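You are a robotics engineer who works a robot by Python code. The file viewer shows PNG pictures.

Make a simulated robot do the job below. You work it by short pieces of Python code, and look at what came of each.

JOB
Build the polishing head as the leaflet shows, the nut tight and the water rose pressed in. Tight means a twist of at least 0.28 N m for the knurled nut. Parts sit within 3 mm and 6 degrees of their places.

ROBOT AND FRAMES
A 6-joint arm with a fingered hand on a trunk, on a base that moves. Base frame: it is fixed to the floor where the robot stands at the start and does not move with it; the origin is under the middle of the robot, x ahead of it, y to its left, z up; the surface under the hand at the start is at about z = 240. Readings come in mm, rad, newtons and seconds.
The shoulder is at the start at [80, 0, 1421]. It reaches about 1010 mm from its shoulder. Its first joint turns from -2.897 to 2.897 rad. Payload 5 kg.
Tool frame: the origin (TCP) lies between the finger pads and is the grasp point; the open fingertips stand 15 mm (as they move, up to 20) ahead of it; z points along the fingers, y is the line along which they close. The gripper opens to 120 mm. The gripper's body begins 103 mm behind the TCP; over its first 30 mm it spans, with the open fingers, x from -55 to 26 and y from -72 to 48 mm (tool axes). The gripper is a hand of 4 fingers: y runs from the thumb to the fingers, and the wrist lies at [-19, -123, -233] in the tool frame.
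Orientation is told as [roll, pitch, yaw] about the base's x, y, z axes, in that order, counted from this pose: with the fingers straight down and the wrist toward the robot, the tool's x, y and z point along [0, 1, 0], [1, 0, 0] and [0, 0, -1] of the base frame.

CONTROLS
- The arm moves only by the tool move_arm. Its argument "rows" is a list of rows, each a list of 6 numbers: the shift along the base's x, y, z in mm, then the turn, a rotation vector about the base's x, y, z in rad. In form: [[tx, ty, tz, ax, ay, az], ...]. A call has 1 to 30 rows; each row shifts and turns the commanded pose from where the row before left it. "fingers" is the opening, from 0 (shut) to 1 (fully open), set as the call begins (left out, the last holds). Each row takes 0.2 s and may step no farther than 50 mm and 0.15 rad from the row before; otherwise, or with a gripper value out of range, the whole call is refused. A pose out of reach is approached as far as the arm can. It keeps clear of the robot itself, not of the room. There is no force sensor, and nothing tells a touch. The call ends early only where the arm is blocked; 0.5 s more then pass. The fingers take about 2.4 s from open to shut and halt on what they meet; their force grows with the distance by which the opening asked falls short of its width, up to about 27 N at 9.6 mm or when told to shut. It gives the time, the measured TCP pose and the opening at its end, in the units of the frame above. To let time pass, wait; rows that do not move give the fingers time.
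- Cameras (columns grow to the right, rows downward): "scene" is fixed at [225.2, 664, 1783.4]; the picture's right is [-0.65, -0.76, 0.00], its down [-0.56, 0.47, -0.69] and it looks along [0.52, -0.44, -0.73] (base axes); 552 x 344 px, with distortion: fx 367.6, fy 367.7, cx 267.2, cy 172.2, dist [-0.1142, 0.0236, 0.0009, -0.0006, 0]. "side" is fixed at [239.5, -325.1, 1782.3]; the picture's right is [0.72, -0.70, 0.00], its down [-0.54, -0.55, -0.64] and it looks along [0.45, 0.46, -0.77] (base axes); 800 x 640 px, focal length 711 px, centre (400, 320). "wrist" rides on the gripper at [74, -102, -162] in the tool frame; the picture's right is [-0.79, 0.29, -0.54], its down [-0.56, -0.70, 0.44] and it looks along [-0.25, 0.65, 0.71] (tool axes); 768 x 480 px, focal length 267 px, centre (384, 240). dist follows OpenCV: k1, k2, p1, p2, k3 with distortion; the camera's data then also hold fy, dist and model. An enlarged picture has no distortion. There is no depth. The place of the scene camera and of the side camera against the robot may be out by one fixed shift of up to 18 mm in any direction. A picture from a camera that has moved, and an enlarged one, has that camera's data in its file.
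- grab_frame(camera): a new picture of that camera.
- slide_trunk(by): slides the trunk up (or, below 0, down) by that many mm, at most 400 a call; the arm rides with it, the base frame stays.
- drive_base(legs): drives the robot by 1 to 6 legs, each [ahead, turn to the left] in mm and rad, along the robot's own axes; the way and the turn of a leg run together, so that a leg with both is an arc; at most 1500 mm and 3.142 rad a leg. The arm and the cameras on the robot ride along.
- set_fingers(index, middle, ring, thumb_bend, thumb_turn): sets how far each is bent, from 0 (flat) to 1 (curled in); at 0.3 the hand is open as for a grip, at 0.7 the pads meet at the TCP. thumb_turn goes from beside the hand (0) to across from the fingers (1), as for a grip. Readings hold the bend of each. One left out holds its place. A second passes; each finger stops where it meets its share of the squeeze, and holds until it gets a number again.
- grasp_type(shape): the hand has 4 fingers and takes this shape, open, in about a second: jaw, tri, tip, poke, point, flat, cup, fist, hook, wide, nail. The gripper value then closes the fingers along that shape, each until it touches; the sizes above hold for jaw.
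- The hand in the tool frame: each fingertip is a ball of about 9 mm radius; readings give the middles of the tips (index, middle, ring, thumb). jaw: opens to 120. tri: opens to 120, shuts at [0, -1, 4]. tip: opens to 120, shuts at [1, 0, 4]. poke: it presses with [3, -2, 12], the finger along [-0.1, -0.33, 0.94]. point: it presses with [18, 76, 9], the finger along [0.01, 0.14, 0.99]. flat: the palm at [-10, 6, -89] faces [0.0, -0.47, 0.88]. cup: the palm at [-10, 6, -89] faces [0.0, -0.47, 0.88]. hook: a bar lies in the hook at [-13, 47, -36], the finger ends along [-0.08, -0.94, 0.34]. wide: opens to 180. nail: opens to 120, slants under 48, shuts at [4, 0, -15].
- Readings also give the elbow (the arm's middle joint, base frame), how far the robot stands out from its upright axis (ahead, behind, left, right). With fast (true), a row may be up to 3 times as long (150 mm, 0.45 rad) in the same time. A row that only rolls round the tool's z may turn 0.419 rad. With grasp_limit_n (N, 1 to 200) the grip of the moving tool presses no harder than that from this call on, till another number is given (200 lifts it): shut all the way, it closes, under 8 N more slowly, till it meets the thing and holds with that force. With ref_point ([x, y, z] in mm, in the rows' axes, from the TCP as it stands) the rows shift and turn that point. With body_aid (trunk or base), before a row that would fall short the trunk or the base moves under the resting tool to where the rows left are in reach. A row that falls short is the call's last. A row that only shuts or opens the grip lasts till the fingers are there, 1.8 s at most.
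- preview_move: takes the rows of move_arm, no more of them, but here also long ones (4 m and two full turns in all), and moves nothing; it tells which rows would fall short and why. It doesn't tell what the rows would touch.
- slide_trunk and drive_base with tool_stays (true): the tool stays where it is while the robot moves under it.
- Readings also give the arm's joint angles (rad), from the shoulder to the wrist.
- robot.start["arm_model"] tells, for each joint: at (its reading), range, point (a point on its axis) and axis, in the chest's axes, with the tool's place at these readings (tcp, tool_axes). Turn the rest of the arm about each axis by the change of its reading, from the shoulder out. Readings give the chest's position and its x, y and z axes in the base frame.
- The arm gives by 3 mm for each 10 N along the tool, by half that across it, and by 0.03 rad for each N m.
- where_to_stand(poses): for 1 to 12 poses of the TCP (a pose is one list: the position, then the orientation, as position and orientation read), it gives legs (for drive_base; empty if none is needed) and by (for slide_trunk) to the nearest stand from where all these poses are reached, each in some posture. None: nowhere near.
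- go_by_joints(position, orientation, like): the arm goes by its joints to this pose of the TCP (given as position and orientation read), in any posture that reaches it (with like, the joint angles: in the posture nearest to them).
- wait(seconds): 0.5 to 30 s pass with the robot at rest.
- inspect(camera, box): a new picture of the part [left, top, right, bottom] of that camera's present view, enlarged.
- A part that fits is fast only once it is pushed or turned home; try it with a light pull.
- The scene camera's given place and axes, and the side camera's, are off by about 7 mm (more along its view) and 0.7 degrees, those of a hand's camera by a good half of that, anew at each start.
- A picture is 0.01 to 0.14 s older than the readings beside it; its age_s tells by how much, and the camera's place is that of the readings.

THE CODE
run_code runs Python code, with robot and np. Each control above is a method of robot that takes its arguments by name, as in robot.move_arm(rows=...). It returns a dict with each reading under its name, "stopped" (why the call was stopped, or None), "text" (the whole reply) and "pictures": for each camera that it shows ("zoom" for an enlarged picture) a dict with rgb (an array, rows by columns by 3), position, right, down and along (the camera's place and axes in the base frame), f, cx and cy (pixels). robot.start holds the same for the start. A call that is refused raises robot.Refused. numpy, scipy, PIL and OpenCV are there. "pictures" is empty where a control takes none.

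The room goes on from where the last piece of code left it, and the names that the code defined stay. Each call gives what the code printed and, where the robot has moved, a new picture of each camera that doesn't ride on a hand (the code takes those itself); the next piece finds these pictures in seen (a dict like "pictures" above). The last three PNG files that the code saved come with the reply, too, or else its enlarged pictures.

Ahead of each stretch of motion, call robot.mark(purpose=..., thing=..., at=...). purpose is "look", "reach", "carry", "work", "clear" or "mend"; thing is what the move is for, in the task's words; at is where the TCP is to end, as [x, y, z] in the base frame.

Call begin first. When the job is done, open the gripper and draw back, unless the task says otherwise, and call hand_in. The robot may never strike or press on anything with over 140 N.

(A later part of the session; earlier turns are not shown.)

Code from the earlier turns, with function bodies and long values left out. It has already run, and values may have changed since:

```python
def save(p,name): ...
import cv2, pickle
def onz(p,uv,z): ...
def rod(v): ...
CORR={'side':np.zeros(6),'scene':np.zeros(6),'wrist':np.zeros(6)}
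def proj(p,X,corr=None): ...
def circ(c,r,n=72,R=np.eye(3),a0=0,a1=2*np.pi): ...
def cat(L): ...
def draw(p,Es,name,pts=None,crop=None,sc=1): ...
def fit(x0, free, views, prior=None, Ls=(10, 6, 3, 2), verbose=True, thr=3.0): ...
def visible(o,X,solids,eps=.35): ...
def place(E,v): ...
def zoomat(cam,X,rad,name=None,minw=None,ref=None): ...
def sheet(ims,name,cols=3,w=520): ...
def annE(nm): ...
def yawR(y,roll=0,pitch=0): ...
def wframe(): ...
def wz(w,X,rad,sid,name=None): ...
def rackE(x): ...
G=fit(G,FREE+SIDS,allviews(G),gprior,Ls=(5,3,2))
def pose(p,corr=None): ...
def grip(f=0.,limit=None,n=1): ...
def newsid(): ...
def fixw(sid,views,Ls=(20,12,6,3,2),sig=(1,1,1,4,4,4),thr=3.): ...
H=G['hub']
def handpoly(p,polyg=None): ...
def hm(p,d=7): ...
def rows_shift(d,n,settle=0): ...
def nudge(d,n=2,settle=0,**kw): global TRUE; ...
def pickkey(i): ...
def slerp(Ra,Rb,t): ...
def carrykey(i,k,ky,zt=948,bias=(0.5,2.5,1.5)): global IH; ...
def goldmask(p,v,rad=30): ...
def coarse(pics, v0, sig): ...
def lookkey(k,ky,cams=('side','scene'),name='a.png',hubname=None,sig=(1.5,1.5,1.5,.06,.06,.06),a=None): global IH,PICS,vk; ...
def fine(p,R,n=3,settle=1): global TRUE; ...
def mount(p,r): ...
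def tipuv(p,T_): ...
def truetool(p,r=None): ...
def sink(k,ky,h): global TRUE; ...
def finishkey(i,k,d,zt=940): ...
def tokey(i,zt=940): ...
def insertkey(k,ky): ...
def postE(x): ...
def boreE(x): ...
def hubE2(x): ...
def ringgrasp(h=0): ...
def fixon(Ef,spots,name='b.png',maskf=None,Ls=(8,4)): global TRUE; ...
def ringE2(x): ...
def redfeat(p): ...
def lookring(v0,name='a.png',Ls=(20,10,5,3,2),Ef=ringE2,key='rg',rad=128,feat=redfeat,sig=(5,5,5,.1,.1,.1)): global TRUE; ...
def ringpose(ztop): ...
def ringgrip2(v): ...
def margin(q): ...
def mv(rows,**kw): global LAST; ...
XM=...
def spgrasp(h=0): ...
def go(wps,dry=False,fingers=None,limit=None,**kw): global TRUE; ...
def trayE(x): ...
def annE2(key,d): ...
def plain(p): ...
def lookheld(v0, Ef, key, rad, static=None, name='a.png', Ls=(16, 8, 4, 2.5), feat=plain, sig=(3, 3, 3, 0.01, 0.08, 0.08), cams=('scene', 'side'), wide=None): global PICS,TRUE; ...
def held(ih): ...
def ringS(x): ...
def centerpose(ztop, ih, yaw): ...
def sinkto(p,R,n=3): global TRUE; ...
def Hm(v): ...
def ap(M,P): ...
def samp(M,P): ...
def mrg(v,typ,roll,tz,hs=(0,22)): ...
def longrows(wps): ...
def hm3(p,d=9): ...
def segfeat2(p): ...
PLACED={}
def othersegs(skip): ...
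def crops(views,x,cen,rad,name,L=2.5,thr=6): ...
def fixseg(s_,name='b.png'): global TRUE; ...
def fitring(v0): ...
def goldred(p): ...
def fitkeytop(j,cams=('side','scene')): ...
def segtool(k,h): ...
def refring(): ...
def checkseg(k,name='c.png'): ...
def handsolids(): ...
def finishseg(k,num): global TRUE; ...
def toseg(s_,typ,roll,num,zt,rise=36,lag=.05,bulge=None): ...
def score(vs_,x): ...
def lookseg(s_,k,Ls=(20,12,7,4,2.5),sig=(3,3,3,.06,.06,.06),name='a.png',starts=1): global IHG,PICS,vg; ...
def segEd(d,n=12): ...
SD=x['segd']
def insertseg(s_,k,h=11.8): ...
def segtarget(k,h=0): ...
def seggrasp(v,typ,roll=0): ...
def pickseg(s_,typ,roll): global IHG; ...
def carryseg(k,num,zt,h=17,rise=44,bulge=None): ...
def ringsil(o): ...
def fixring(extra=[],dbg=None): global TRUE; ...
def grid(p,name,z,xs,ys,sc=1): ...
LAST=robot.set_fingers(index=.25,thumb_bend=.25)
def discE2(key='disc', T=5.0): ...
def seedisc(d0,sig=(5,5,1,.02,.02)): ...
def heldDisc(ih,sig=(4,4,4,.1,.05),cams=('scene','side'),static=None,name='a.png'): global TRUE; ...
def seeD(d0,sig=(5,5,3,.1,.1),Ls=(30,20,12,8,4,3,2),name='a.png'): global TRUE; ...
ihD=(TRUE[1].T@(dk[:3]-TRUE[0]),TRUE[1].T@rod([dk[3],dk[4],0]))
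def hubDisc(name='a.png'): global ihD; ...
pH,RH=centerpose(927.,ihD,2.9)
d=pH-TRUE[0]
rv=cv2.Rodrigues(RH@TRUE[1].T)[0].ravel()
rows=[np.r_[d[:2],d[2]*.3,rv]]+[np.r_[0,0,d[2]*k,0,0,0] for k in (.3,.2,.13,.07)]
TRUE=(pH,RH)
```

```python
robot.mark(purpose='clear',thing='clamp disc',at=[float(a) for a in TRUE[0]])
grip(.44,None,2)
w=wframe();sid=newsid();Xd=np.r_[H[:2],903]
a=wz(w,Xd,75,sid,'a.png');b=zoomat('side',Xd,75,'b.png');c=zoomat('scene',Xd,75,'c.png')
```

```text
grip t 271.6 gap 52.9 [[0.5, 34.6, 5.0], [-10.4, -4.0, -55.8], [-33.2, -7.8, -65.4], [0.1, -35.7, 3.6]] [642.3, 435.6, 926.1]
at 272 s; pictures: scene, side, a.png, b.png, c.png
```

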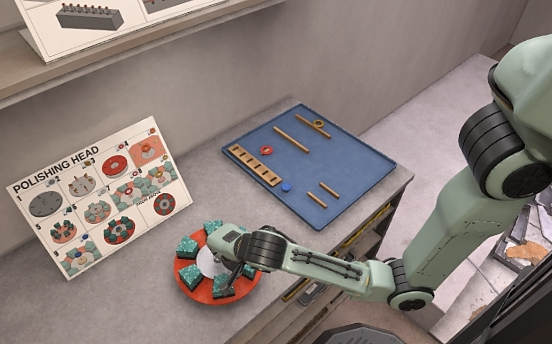

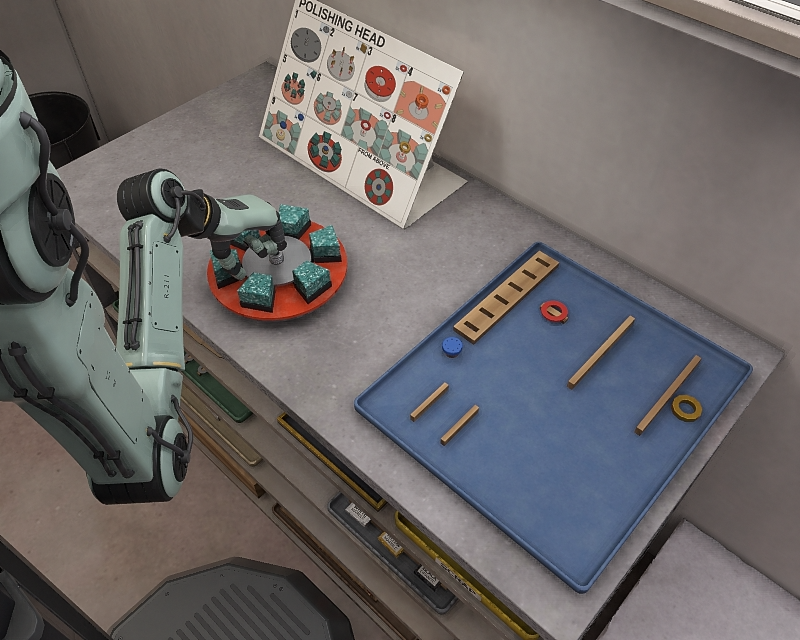

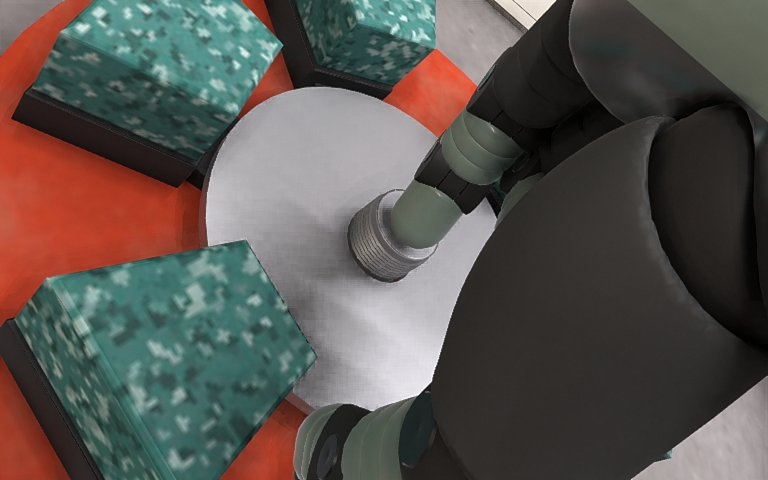

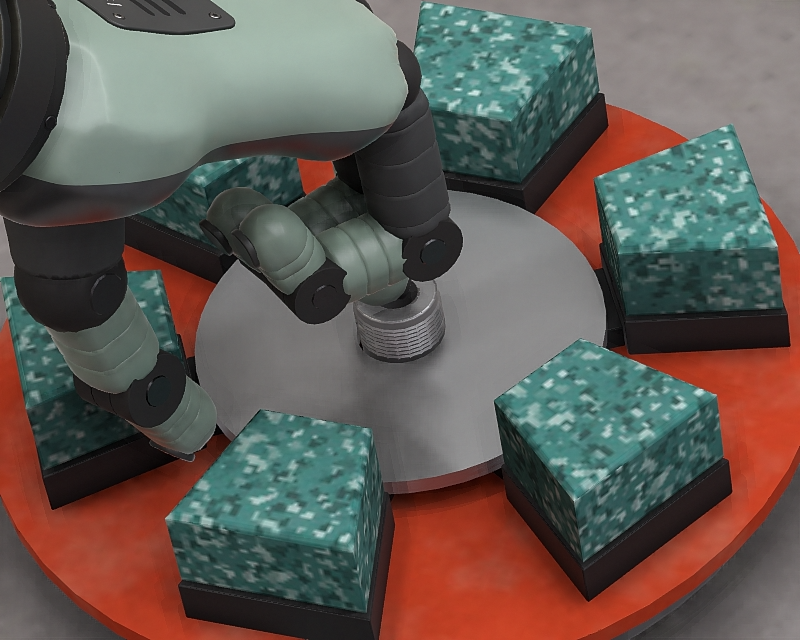

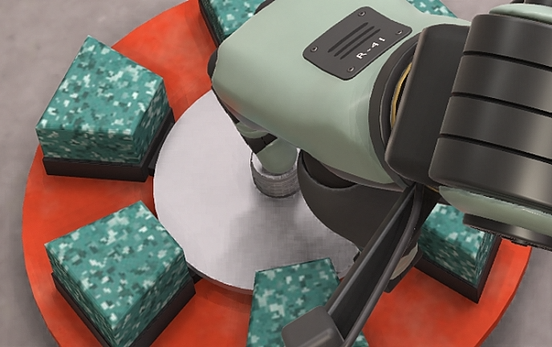

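```python
w,sid,vs_=fixring([np.vstack([circ(np.r_[H[:2],900],60,24)[0],circ(np.r_[H[:2],893],60,24)[0]])])
d0=np.r_[H[:2],899.3,0,0];sol=othersegs(None)+handsolids()
def visE(p,Ef,x0,sol):
    ok=visible(pose(p)[1],Ef(x0)[0],sol)
    return lambda y:(Ef(y)[0][ok],Ef(y)[1][ok])
ps=[wz(w,d0[:3],75,sid)]+[plain(zoomat(c_,d0[:3],75)) for c_ in ('scene','side')];ps[0]['mask']=handpoly(ps[0])
x0={**G,'disc':d0};vs=[(p,visE(p,discE2()(p),x0,sol)) for p in ps]
x=fit(x0,['disc'],vs,Ls=(8,4,3,2),prior=lambda y:(y['disc']-d0)/[3,3,3,.05,.05]);print(x['disc'][:3]-d0[:3],np.degrees(x['disc'][3:]));DISC=x['disc'].copy()
sheet([draw(p,[f(x)],None) for p,f in vs],'a.png',cols=3,w=600)
ims=[]
for X in [XM['washer'][:3],[949.8,-214.7,866.7],[775.5,108.5,872]]:
    for c_ in ('scene','side'):
        p=zoomat(c_,X,30);u=proj(p,np.array(X))[0];s_=p['f']/np.linalg.norm(pose(p)[1]-X)*42
        ims.append(draw(p,[],None,crop=[int(max(0,u[0]-s_)),int(max(0,u[1]-s_)),int(u[0]+s_),int(u[1]+s_)],sc=3))
sheet([ims[i] for i in (0,2,4,1,3,5)],'b.png',cols=3,w=520);print(XM['washer'],XM['washerd'])
```

```text
ring moved [-0.    0.01]
fit [(68, 0.2), (261, 0.31), (45, 0.23), (187, 0.36)]
wrist offset [-0.78  1.1   0.   -1.79  1.63  0.24]
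true-aim [-0.    0.16 -0.2 ]
fit [(37, 0.15), (34, 0.15), (61, 0.14)]
[-0.52 -0.17  0.  ] [ 0.05 -0.01]
[956.06  43.09 867.74  -0.     0.  ] [21.99 12.65]
at 272 s; pictures: a.png, b.png
```

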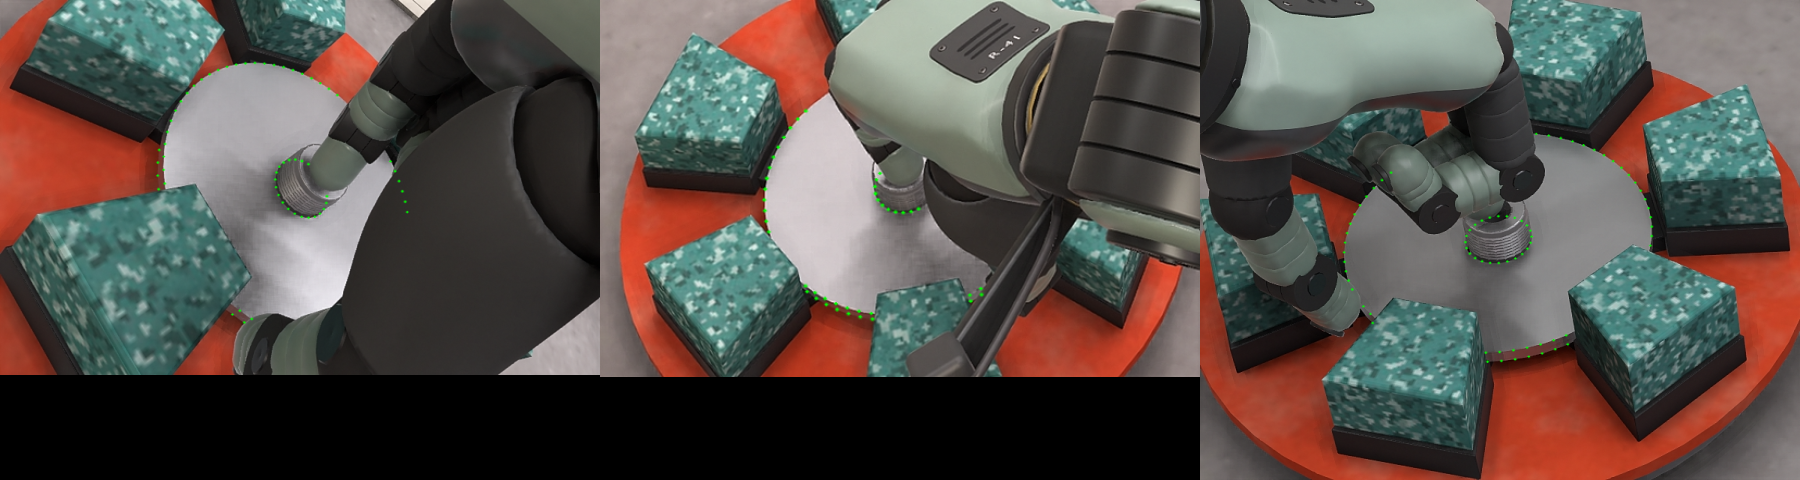

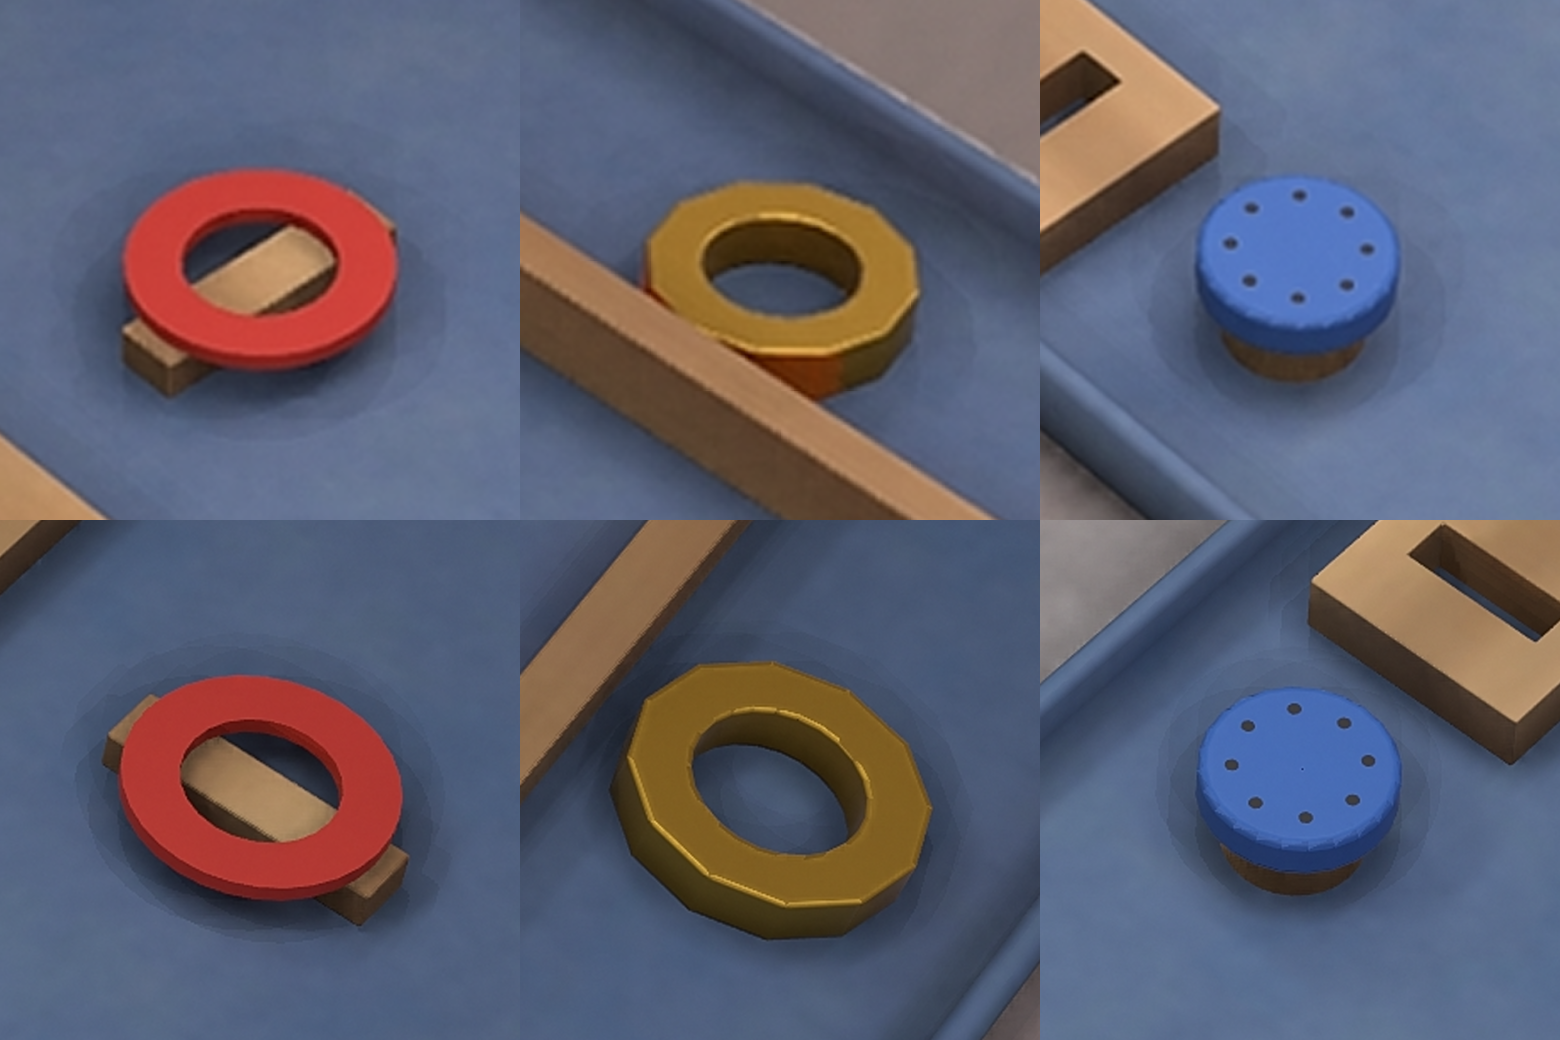

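```python
robot.mark(purpose='clear',thing='clamp disc',at=[float(a) for a in TRUE[0]+[4,-10,40]])
go([(TRUE[0]+[0,0,24],TRUE[1]),(TRUE[0]+[4,-10,40],TRUE[1])],vmax=25,blend=6)
WS=XM['washer'][:3].copy();Rw=yawR(0,0,0)
robot.mark(purpose='reach',thing='red washer',at=[float(a) for a in WS+[0,0,3]])
LAST=robot.grasp_type(shape='tri');print(LAST['fingertips'])
pw_=WS+[1,0,14]
go([(np.r_[760,290,965],slerp(TRUE[1],Rw,.5)),(pw_+[-14,20,55],Rw),(pw_,Rw)],fingers=.5,vmax=45);print(LAST['fingertips'])
```

```text
n 4 m 0.13 t 272.8 at [645.3 426.6 966.4] read-aim [0.24 0.66 0.94] [2.07 1.16 2.42] gap 52.9
[[11.5, 64.3, 5.4], [-11.3, 61.4, 5.1], [-32.7, -8.1, -65.4], [-0.3, -70.1, 2.7]]
n 15 m 0.12 t 277.2 at [958.   43.1 883. ] read-aim [0.94 0.01 1.26] [-2. -1.  5.] gap 59.8
[[10.9, 38.8, 5.1], [-10.9, 39.5, 5.4], [-32.7, -8.1, -65.4], [-0.2, -39.8, 3.2]]
at 277 s; pictures: scene, side
```

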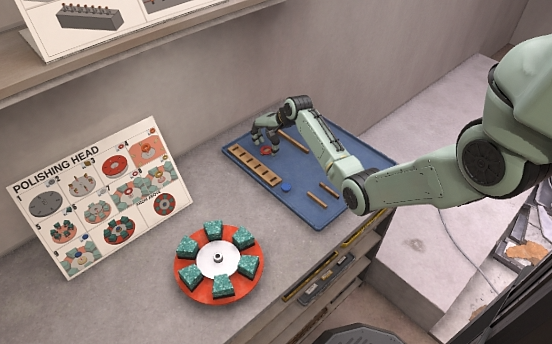

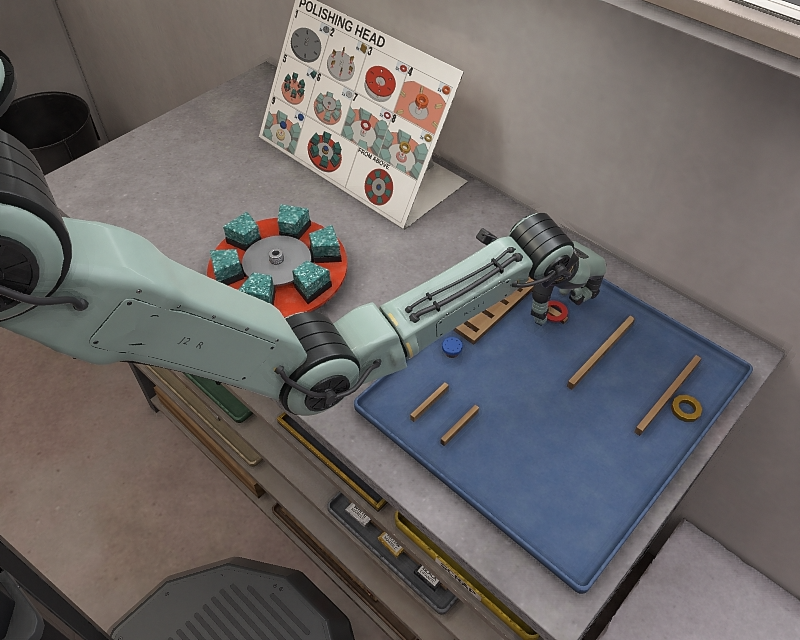

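```python
G['washer']=XM['washer'].copy();G['washerd']=XM['washerd'].copy();wE=annE('washer')
def tipsheet(w,sid,name='b.png',idx=(0,1,3),cams=('scene','side'),ft=None,rad=60,extra=[]):
    ft=np.array(LAST['fingertips']) if ft is None else ft
    tips=[TRUE[0]+TRUE[1]@ft[i] for i in idx];c=np.mean(tips,0);c=(tips[-1]+np.mean(tips[:-1],0))/2;ims=[]
    for p in [wz(w,c,rad,sid)]+[zoomat(c_,c,rad) for c_ in cams]:
        u=proj(p,c)[0];s_=p['f']/np.linalg.norm(pose(p)[1]-c)*rad;H_,W_=p['rgb'].shape[:2]
        ims.append(draw(p,[cat([circ(t,9,20,pose(p)[0].T) for t in tips])]+extra,None,crop=[int(max(0,u[0]-s_)),int(max(0,u[1]-s_)),int(min(W_,u[0]+s_)),int(min(H_,u[1]+s_))],sc=max(1,int(round(300/s_)))))
    sheet(ims,name,cols=len(ims),w=600);return tips
w=wframe();sid=newsid();p1=wz(w,WS,40,sid);p2=wz(w,[930,115,870],110,sid)
for p in (p1,p2): p['mask']=hm(p,11)&handpoly(p)
fixw(sid,[(p1,wE),(p2,rackE)],Ls=(16,8,4,3,2));tt=truetool(p1);print(tt[0]-TRUE[0],cv2.Rodrigues(tt[1]@TRUE[1].T)[0].ravel()*1000);TRUE=tt
tips=tipsheet(w,sid,extra=[wE(G)]);print([t-WS for t in tips])
```

```text
fit [(19, 0.2), (63, 0.05)]
wrist offset [-0.78  0.13 -0.16 -0.18 -0.05 -1.42]
[0.53 0.24 0.14] [-4.64 -2.33  3.31]
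[array([40.31, 11.24,  9.08]), array([ 41.08, -10.55,   8.88]), array([-38.26,  -0.11,  10.85])]
at 277 s; pictures: b.png
```

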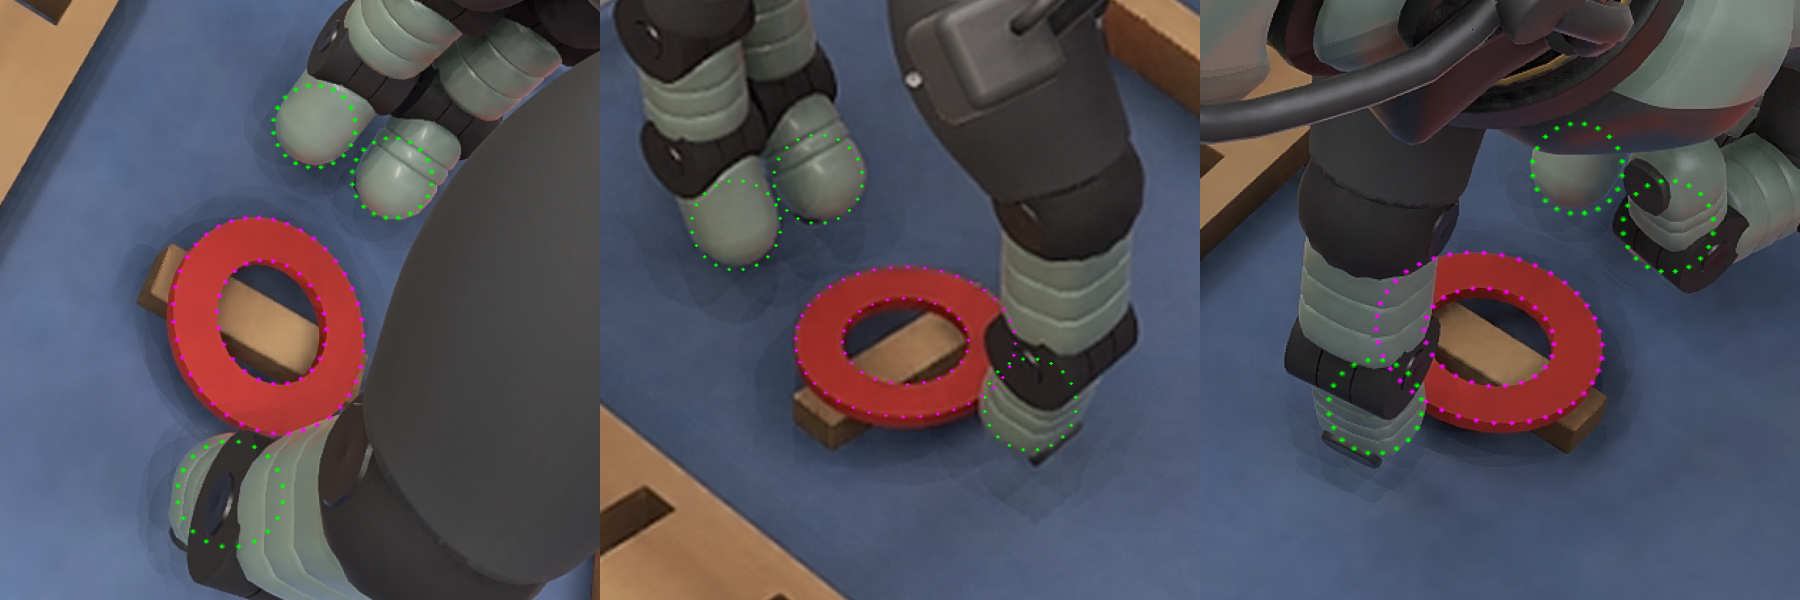

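```python
Rw=rod([0,np.radians(-2),0])@yawR(0);pw_=np.r_[WS[:2],866.5]-Rw@np.array([0,-1.,4.1])
sinkto(pw_,Rw,3)
def fixW():
    global TRUE
    w=wframe();sid=newsid();p1=wz(w,WS,40,sid);p2=wz(w,[930,115,870],110,sid)
    for p in (p1,p2): p['mask']=hm(p,11)&handpoly(p)
    fixw(sid,[(p1,wE),(p2,rackE)],Ls=(16,8,4,3,2));tt=truetool(p1);print('true-aim',tt[0]-TRUE[0],cv2.Rodrigues(tt[1]@TRUE[1].T)[0].ravel()*1000);TRUE=tt
    tips=tipsheet(w,sid,extra=[wE(G)]);print([t-WS for t in tips])
fixW()
```

```text
sink t 278.3 [ -0.68  -0.24 -11.25] read-aim [ 0.48 -0.99  2.47] [[10.9, 38.8, 5.1], [-10.9, 39.5, 5.4], [-32.7, -8.1, -65.4], [-0.2, -39.8, 3.2]] 59.9
fit [(15, 0.19), (63, 0.04)]
wrist offset [-1.52 -0.34 -1.14  0.35  1.26  0.26]
true-aim [-0.58 -0.32  1.22] [ 4.5   2.88 -5.61]
[array([39.28, 10.38,  0.31]), array([ 39.87, -11.42,  -0.07]), array([-39.4 ,  -0.27,  -0.36])]
at 278 s; pictures: scene, side, b.png
```

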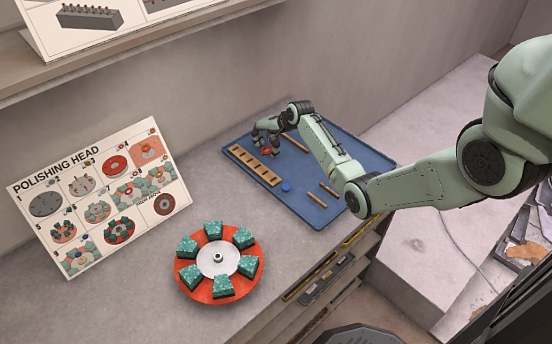

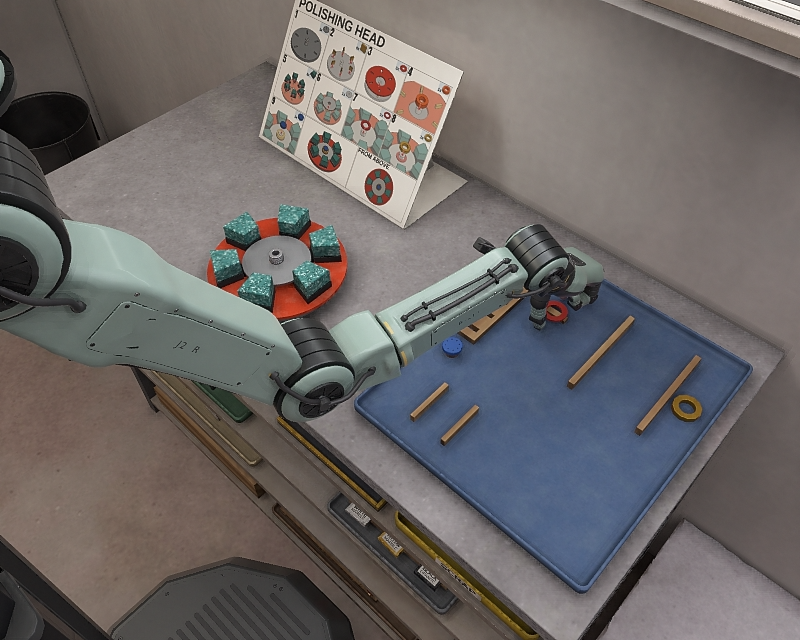

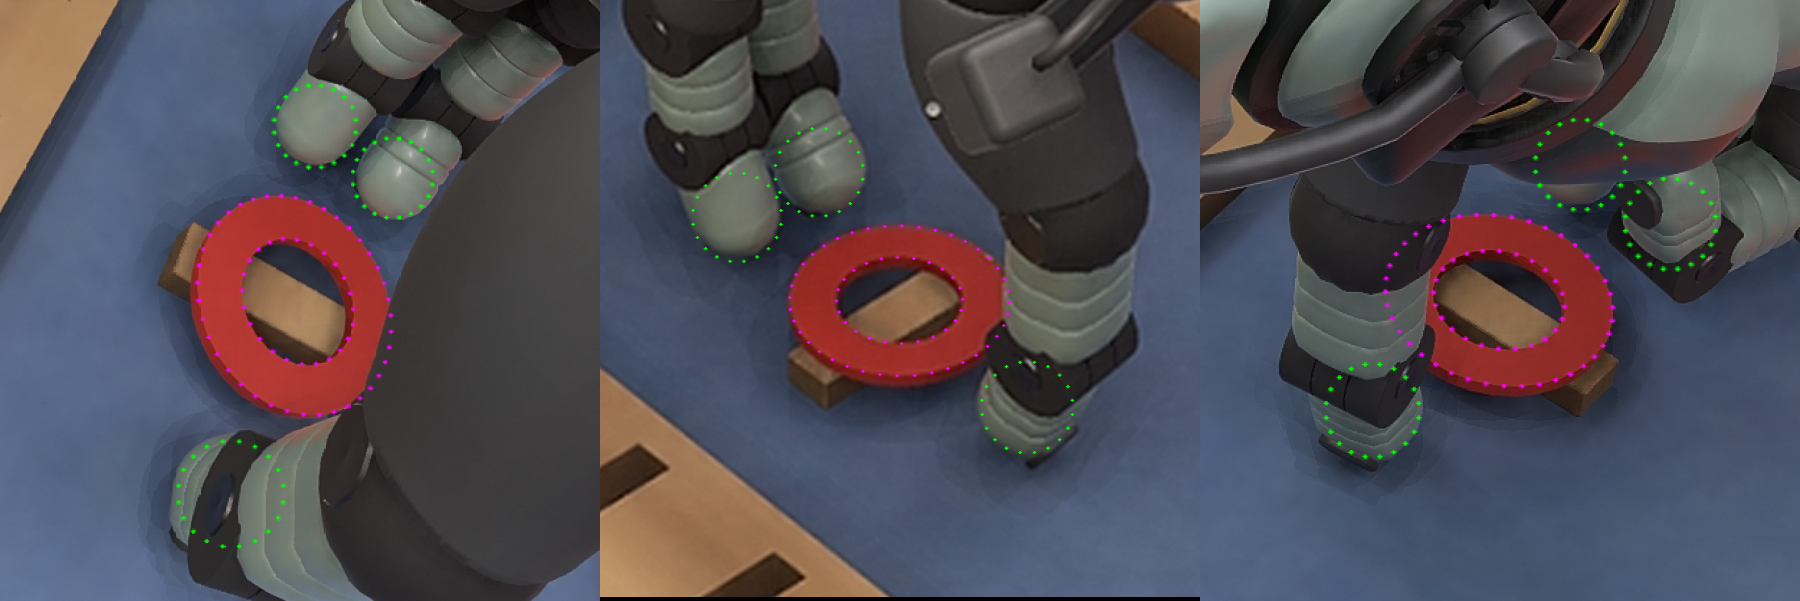

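```python
nudge(np.array([.7,.4,-1.7]),1)
grip(0,9,2)
def heldW(ih,rad=30,static=None,name='a.png',cams=('scene','side'),sig=(3,3,3,.01,.1,.1),Ef=None,key='washer',Ls=(24,16,8,4,2.5)):
    Ef=Ef or annE2(key,G['washerd'])
    c=TRUE[0]+TRUE[1]@ih[0];n=(TRUE[1]@ih[1])[:,2];v0=np.r_[c,0,np.cross([0,0,1],n)[:2]]
    w,sid=static
    pw=wz(w,c,rad,sid);pw['mask']=hm(pw,9)&handpoly(pw);ps=[pw]
    for c_ in cams:
        p=zoomat(c_,c,rad);p['mask']=hm(p,5);ps.append(p)
    x0={key:v0};hs=handsolids()+othersegs(None)
    vs=[(pw,Ef)]+[(p,Ef) for p in ps[1:]]
    x=fit(x0,[key],vs,Ls=Ls,prior=lambda y:(y[key]-v0)/sig);v=x[key];tt=truetool(pw)
    ih2=(tt[1].T@(v[:3]-tt[0]),tt[1].T@rod([v[4],v[5],0]));print(key,v[:3],np.degrees(v[4:]),'in hand',ih2[0],'normal',ih2[1][:,2],'off axis',v[:2]-H[:2])
    ims=[]
    for p,f in vs:
        E=f(x);u=proj(p,v[:3])[0];s_=p['f']/np.linalg.norm(pose(p)[1]-v[:3])*rad*1.6;H_,W_=p['rgb'].shape[:2]
        ims.append(draw(p,[E],None,crop=[int(max(0,u[0]-s_)),int(max(0,u[1]-s_)),int(min(W_,u[0]+s_)),int(min(H_,u[1]+s_))],sc=max(1,int(round(300/s_)))))
    sheet(ims,name,cols=len(ims),w=560);return v,ih2
def fixRack(X=[930,115,870]):
    global TRUE
    w=wframe();sid=newsid();CORR[sid]=np.array([-1.,0,-.5,0,0,0]);p2=wz(w,X,110,sid);p2['mask']=hm(p2,11)&handpoly(p2)
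    fixw(sid,[(p2,rackE)],Ls=(8,4,3,2));tt=truetool(p2);print('true-aim',tt[0]-TRUE[0],cv2.Rodrigues(tt[1]@TRUE[1].T)[0].ravel()*1000);TRUE=tt;return w,sid
st=fixRack();ihW=(TRUE[1].T@(WS-TRUE[0]),TRUE[1].T)
v,ihW=heldW(ihW,static=st)
```

```text
t 278.7 read [957.2, 41.0, 872.0] aim [957.04  43.17 870.15] [10.9, 38.8, 5.1] [0.5, -41.2, 3.1]
grip t 280.8 gap 33.3 [[11.2, 21.9, 4.9], [-10.9, 23.2, 4.5], [-33.3, -8.1, -72.8], [0.2, -31.8, 3.9]] [956.8, 40.9, 872.3]
fit [(63, 0.03)]
wrist offset [ 0.11 -0.1  -0.85 -0.62  0.97 -1.21]
true-aim [ 0.45 -0.65  1.74] [ 0.73 -0.09 -0.02]
fit [(22, 0.36), (86, 0.13), (72, 0.24)]
washer [953.6   42.04 867.62] [0.14 0.3 ] in hand [-0.53 -4.02  4.14] normal [ 0.    0.04 -1.  ] off axis [ 273.35 -394.46]
at 281 s; pictures: scene, side, a.png
```

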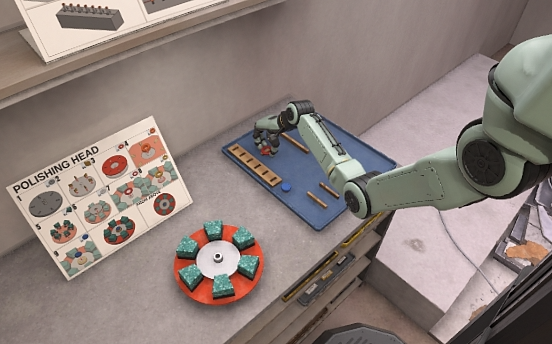

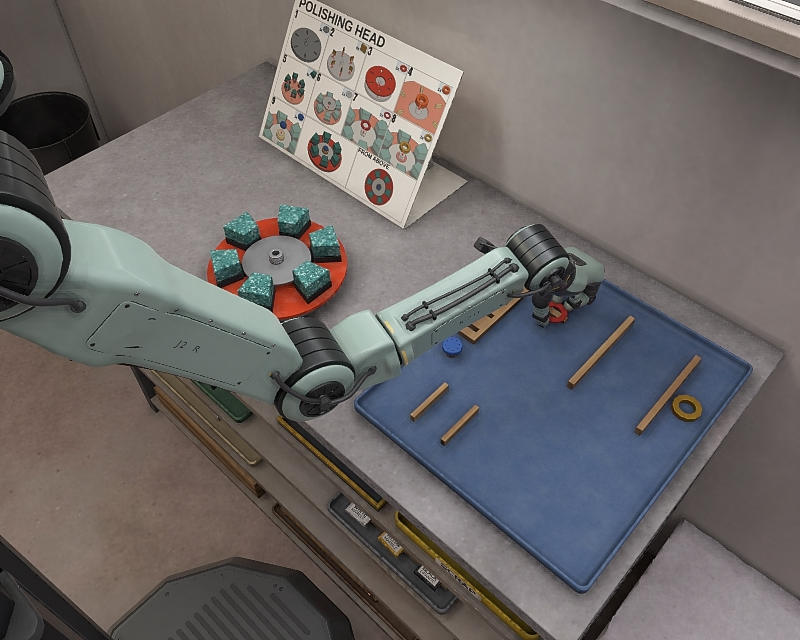

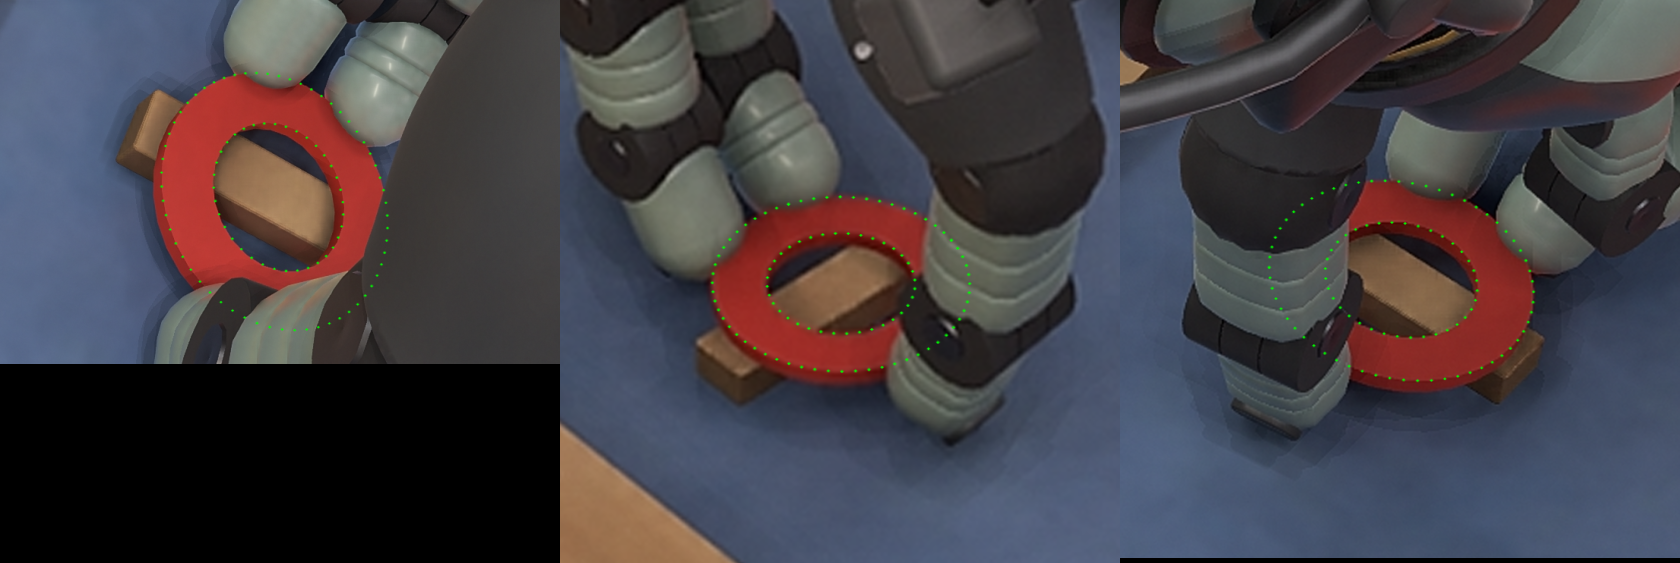

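```python
robot.mark(purpose='carry',thing='red washer',at=[683.,437.,915.])
mv([[0,0,5.,0,0,0],[0,0,8.,0,0,0],[0,0,9.,0,0,0]]);TRUE=(TRUE[0]+[0,0,20.5],TRUE[1]);print(LAST['position'],LAST['fingertips'],LAST['finger_gap'],LAST['time'])
st=fixRack();v,ihW=heldW(ihW,static=st)
```

```text
[959.0, 41.7, 894.0] [[11.2, 21.9, 4.9], [-10.9, 23.2, 4.5], [-32.4, -4.9, -77.6], [0.2, -31.8, 3.9]] 33.3 281.8
fit [(63, 0.03)]
wrist offset [-0.17 -0.07  0.08 -0.34  1.05 -0.81]
true-aim [ 2.72 -0.33  1.03] [-0.15 -0.78 -0.29]
fit [(23, 0.35), (86, 0.28), (67, 0.34)]
washer [956.05  41.71 888.68] [-0.62  0.22] in hand [-0.53 -4.31  4.6 ] normal [ 0.02  0.04 -1.  ] off axis [ 275.8  -394.78]
at 282 s; pictures: scene, side, a.png
```

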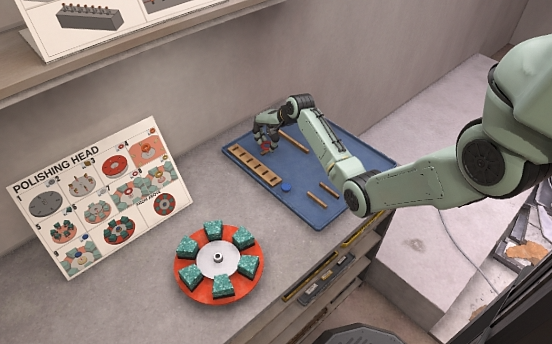

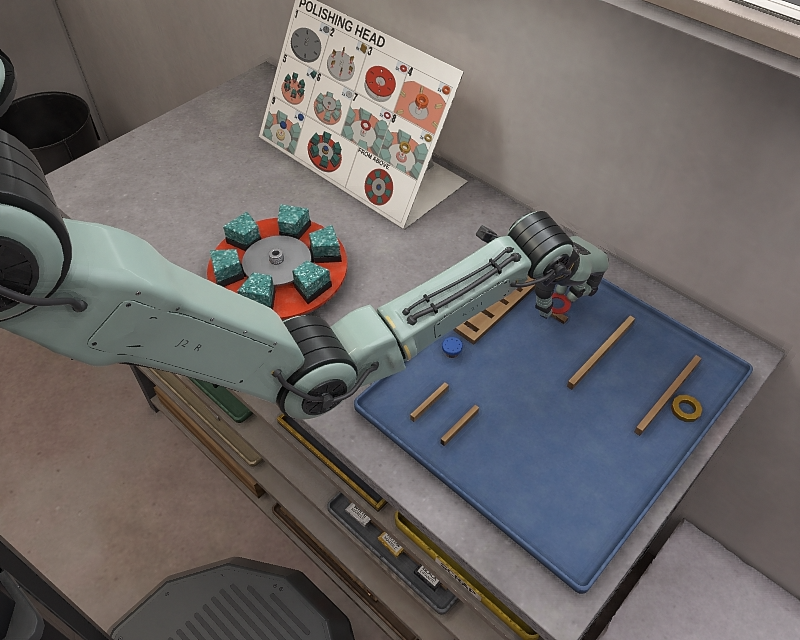

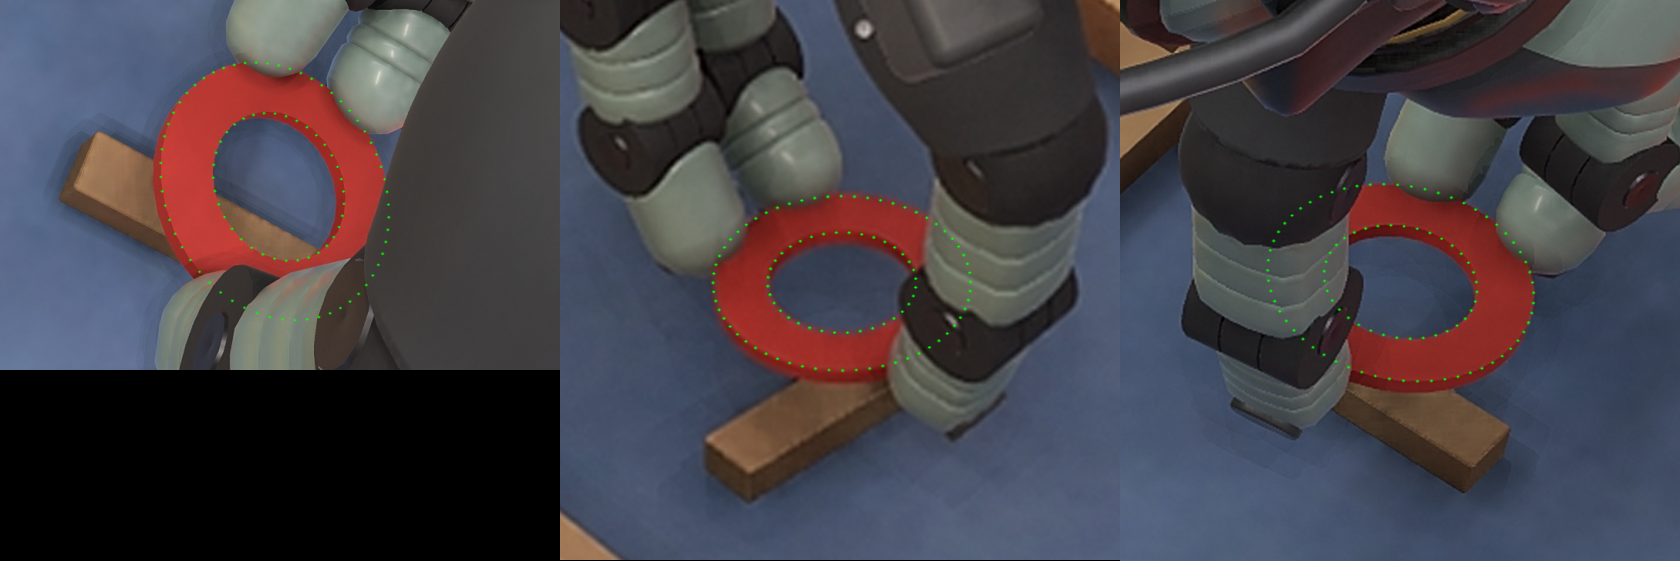

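```python
pH,RH=centerpose(926.,ihW,8)
wps=[(TRUE[0]+[-25,25,45],TRUE[1]),(np.r_[pH[:2]+[70,-100],962],RH),(np.r_[pH[:2]+[3,-4],958],RH),(pH,RH)]
go(wps,vmax=40);print(LAST['fingertips'])
def discsol(): return [np.vstack([circ(np.r_[H[:2],900],60,24)[0],circ(np.r_[H[:2],893],60,24)[0]])]
w,sid,vs_=fixring(discsol());v,ihW=heldW(ihW,static=(w,sid))
```

```text
n 16 m 0.20 t 285.5 at [684.1 437.7 929.4] read-aim [-0.19  0.17 -1.36] [-3.06  1.2   6.56] gap 12.6
[[11.9, 12.3, 5.0], [-10.1, 13.8, 4.8], [-33.5, -9.0, -65.8], [-0.2, -18.3, 3.1]]
ring moved [-0.03  0.01]
fit [(69, 0.14), (353, 0.35), (44, 0.22), (203, 0.28)]
wrist offset [-1.49  1.09 -1.23 -3.54  1.29 -0.24]
true-aim [-1.56  0.15 -1.76]
fit [(11, 0.41), (50, 0.68), (38, 1.01)]
washer [672.27 438.77 924.8 ] [10.6  20.94] in hand [  2.53 -10.34   3.87] normal [-0.22  0.36 -0.91] off axis [-7.98  2.27]
at 286 s; pictures: scene, side, a.png
```

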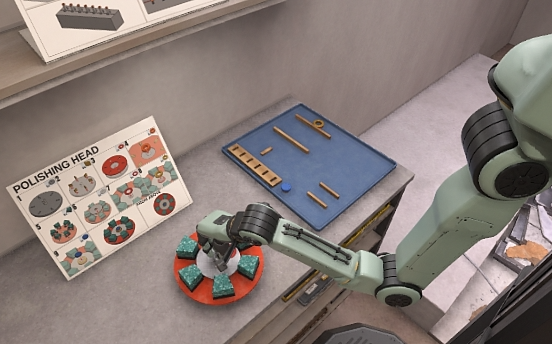

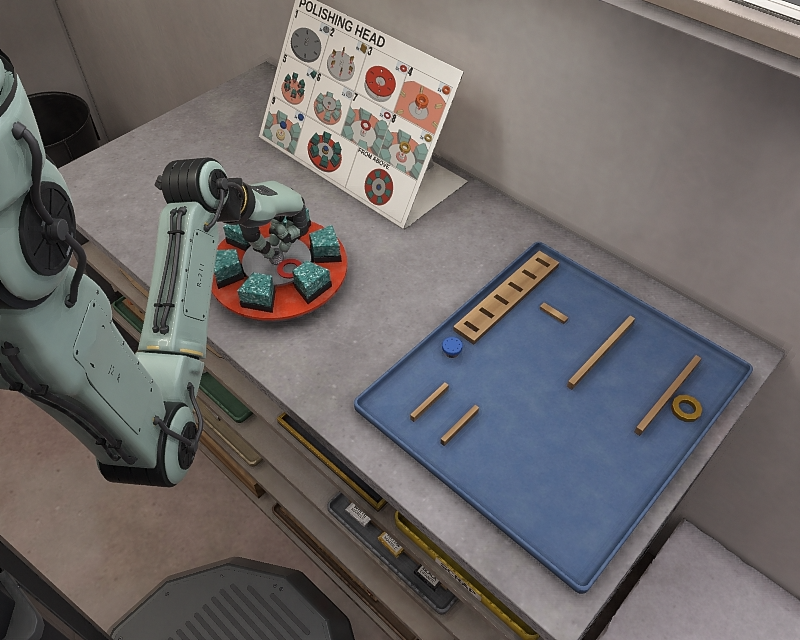

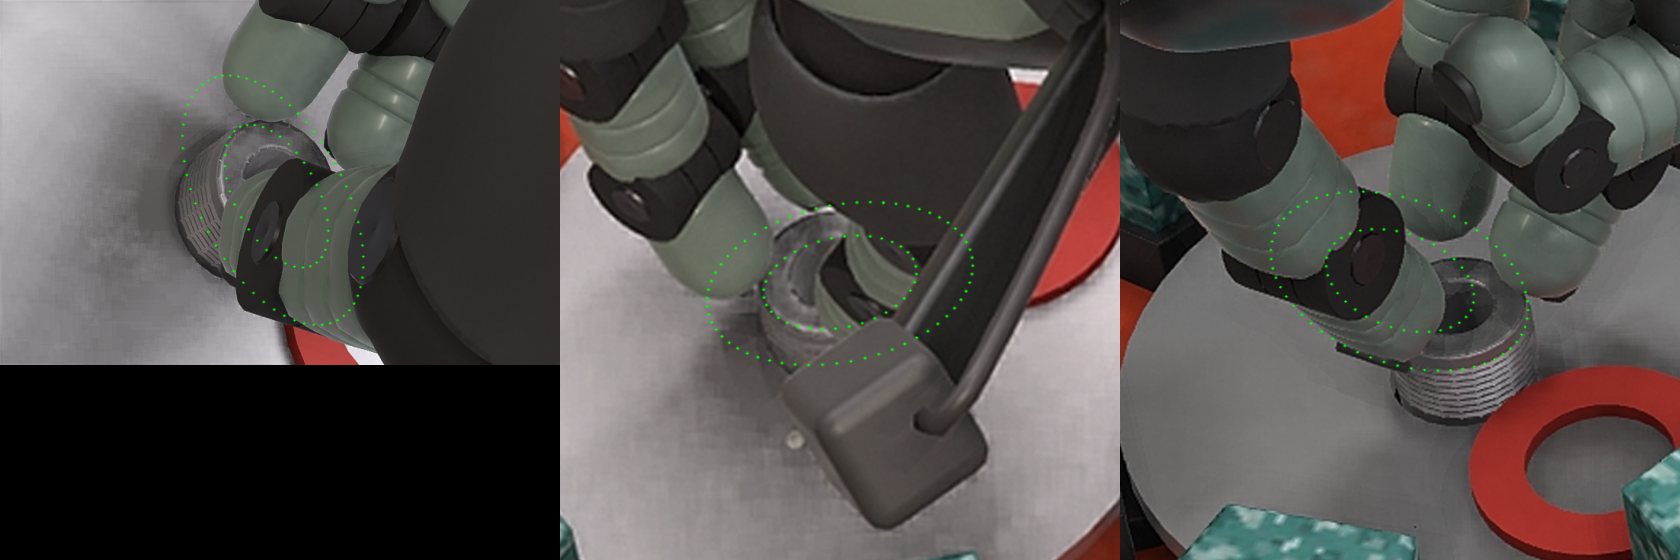

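```python
p=zoomat('side',np.r_[H[:2]+[0,-35],902],50);save(p,'a.png');Zs=p
c=zoomat('scene',np.r_[H[:2]+[0,-35],902],50,'b.png');w=wframe();save(w,'c.png');print(LAST['text'])
```

```text
time: 285.5
position: [684.1, 437.7, 929.4]
orientation: [0.013, -0.035, 0.146]
finger_gap: 12.6
shape: tri
bend: [0.67, 0.67, 0.95, 0.64, 1.0]
fingertips: [[11.9, 12.3, 5.0], [-10.1, 13.8, 4.8], [-33.5, -9.0, -65.8], [-0.2, -18.3, 3.1]]
joint angles: [-0.646, 0.038, 0.0, 2.049, -0.33, -1.484, 0.487]
elbow: [314.5, 193.1, 1023.2]
joints allow a turn about the tool's z of: [1.047, -1.92]
trunk travel left (down, up): [-708.0, 132.0]
robot x, y, heading: [197.0, 156.7, 0.056]
stands out: [566.0, 296.0, 338.0, 338.0]
chest position: [195.8, 154.9, 1429.3]
chest axes: [[0.9985, 0.0545, 0.0], [-0.0545, 0.9985, -0.0002], [0.0, 0.0002, 1.0]]
at 286 s; pictures: a.png, b.png, c.png
```

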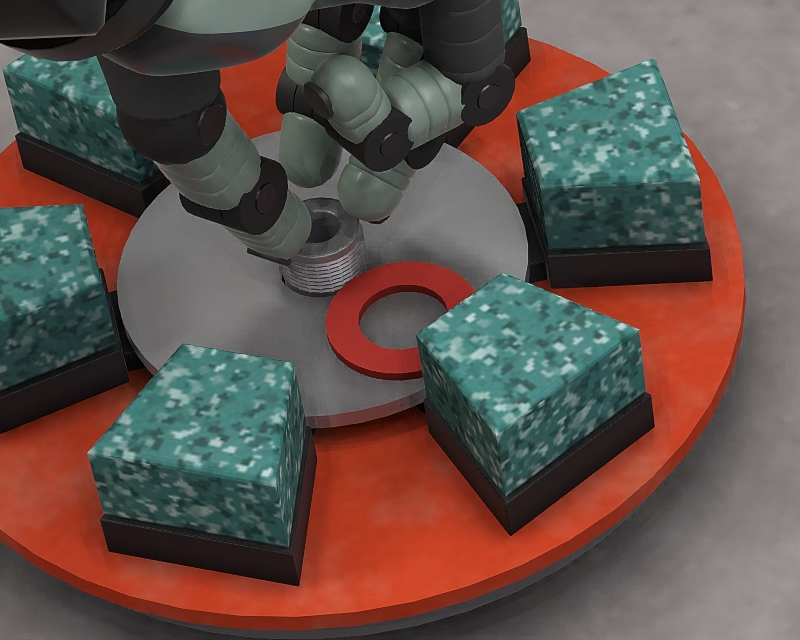

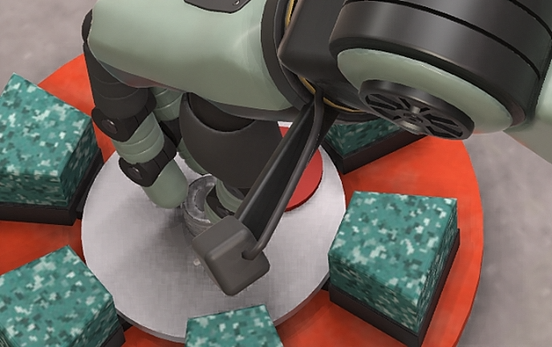

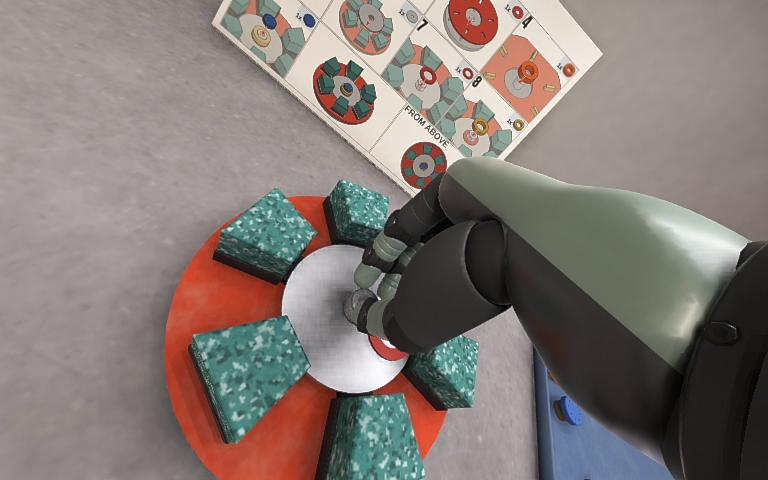

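```python
X=onz(Zs,(402,318),902.3);v0=np.r_[X,0,0,0];WE=annE2('washer',G['washerd'])
sol=othersegs(None)+handsolids()
x0={'washer':v0};vs=[(plain(Zs),visE(Zs,WE,x0,sol))]
x=fit(x0,['washer'],vs,Ls=(10,6,3,2),prior=lambda y:(y['washer']-v0)/[3,3,.1,.01,.01,.01]);W2=x['washer'].copy();d=W2[:2]-H[:2];print(W2,d,np.hypot(*d),np.degrees(np.arctan2(d[1],d[0])))
draw(Zs,[vs[0][1](x),cat([place(segEd(SD),v) for v in PLACED.values()]),circ(DISC[:3],58.94,72)],'a.png')
print(SD); print({k:np.round(v,2) for k,v in PLACED.items()})
```

```text
fit [(69, 0.1)]
[681.89 401.65 902.3   -0.    -0.     0.  ] [  1.64 -34.85] 34.89010474940732 -87.31397217699825
[45.74 55.43 33.76 15.15  0.91 40.16 15.12 25.73  7.52]
{5: array([755.91, 398.19, 886.32,   8.95,  -0.  ,   0.  ]), 4: array([685.19, 352.6 , 886.33,   7.91,   0.  ,   0.  ]), 2: array([605.05, 474.45, 886.48,   5.81,  -0.  ,   0.  ]), 3: array([609.68, 390.1 , 886.7 ,   6.85,   0.  ,   0.  ]), 1: array([675.89, 520.73, 886.55,   4.76,   0.  ,  -0.  ]), 0: array([751.42, 483.5 , 886.58,   3.71,   0.  ,  -0.  ])}
at 286 s; pictures: a.png
```

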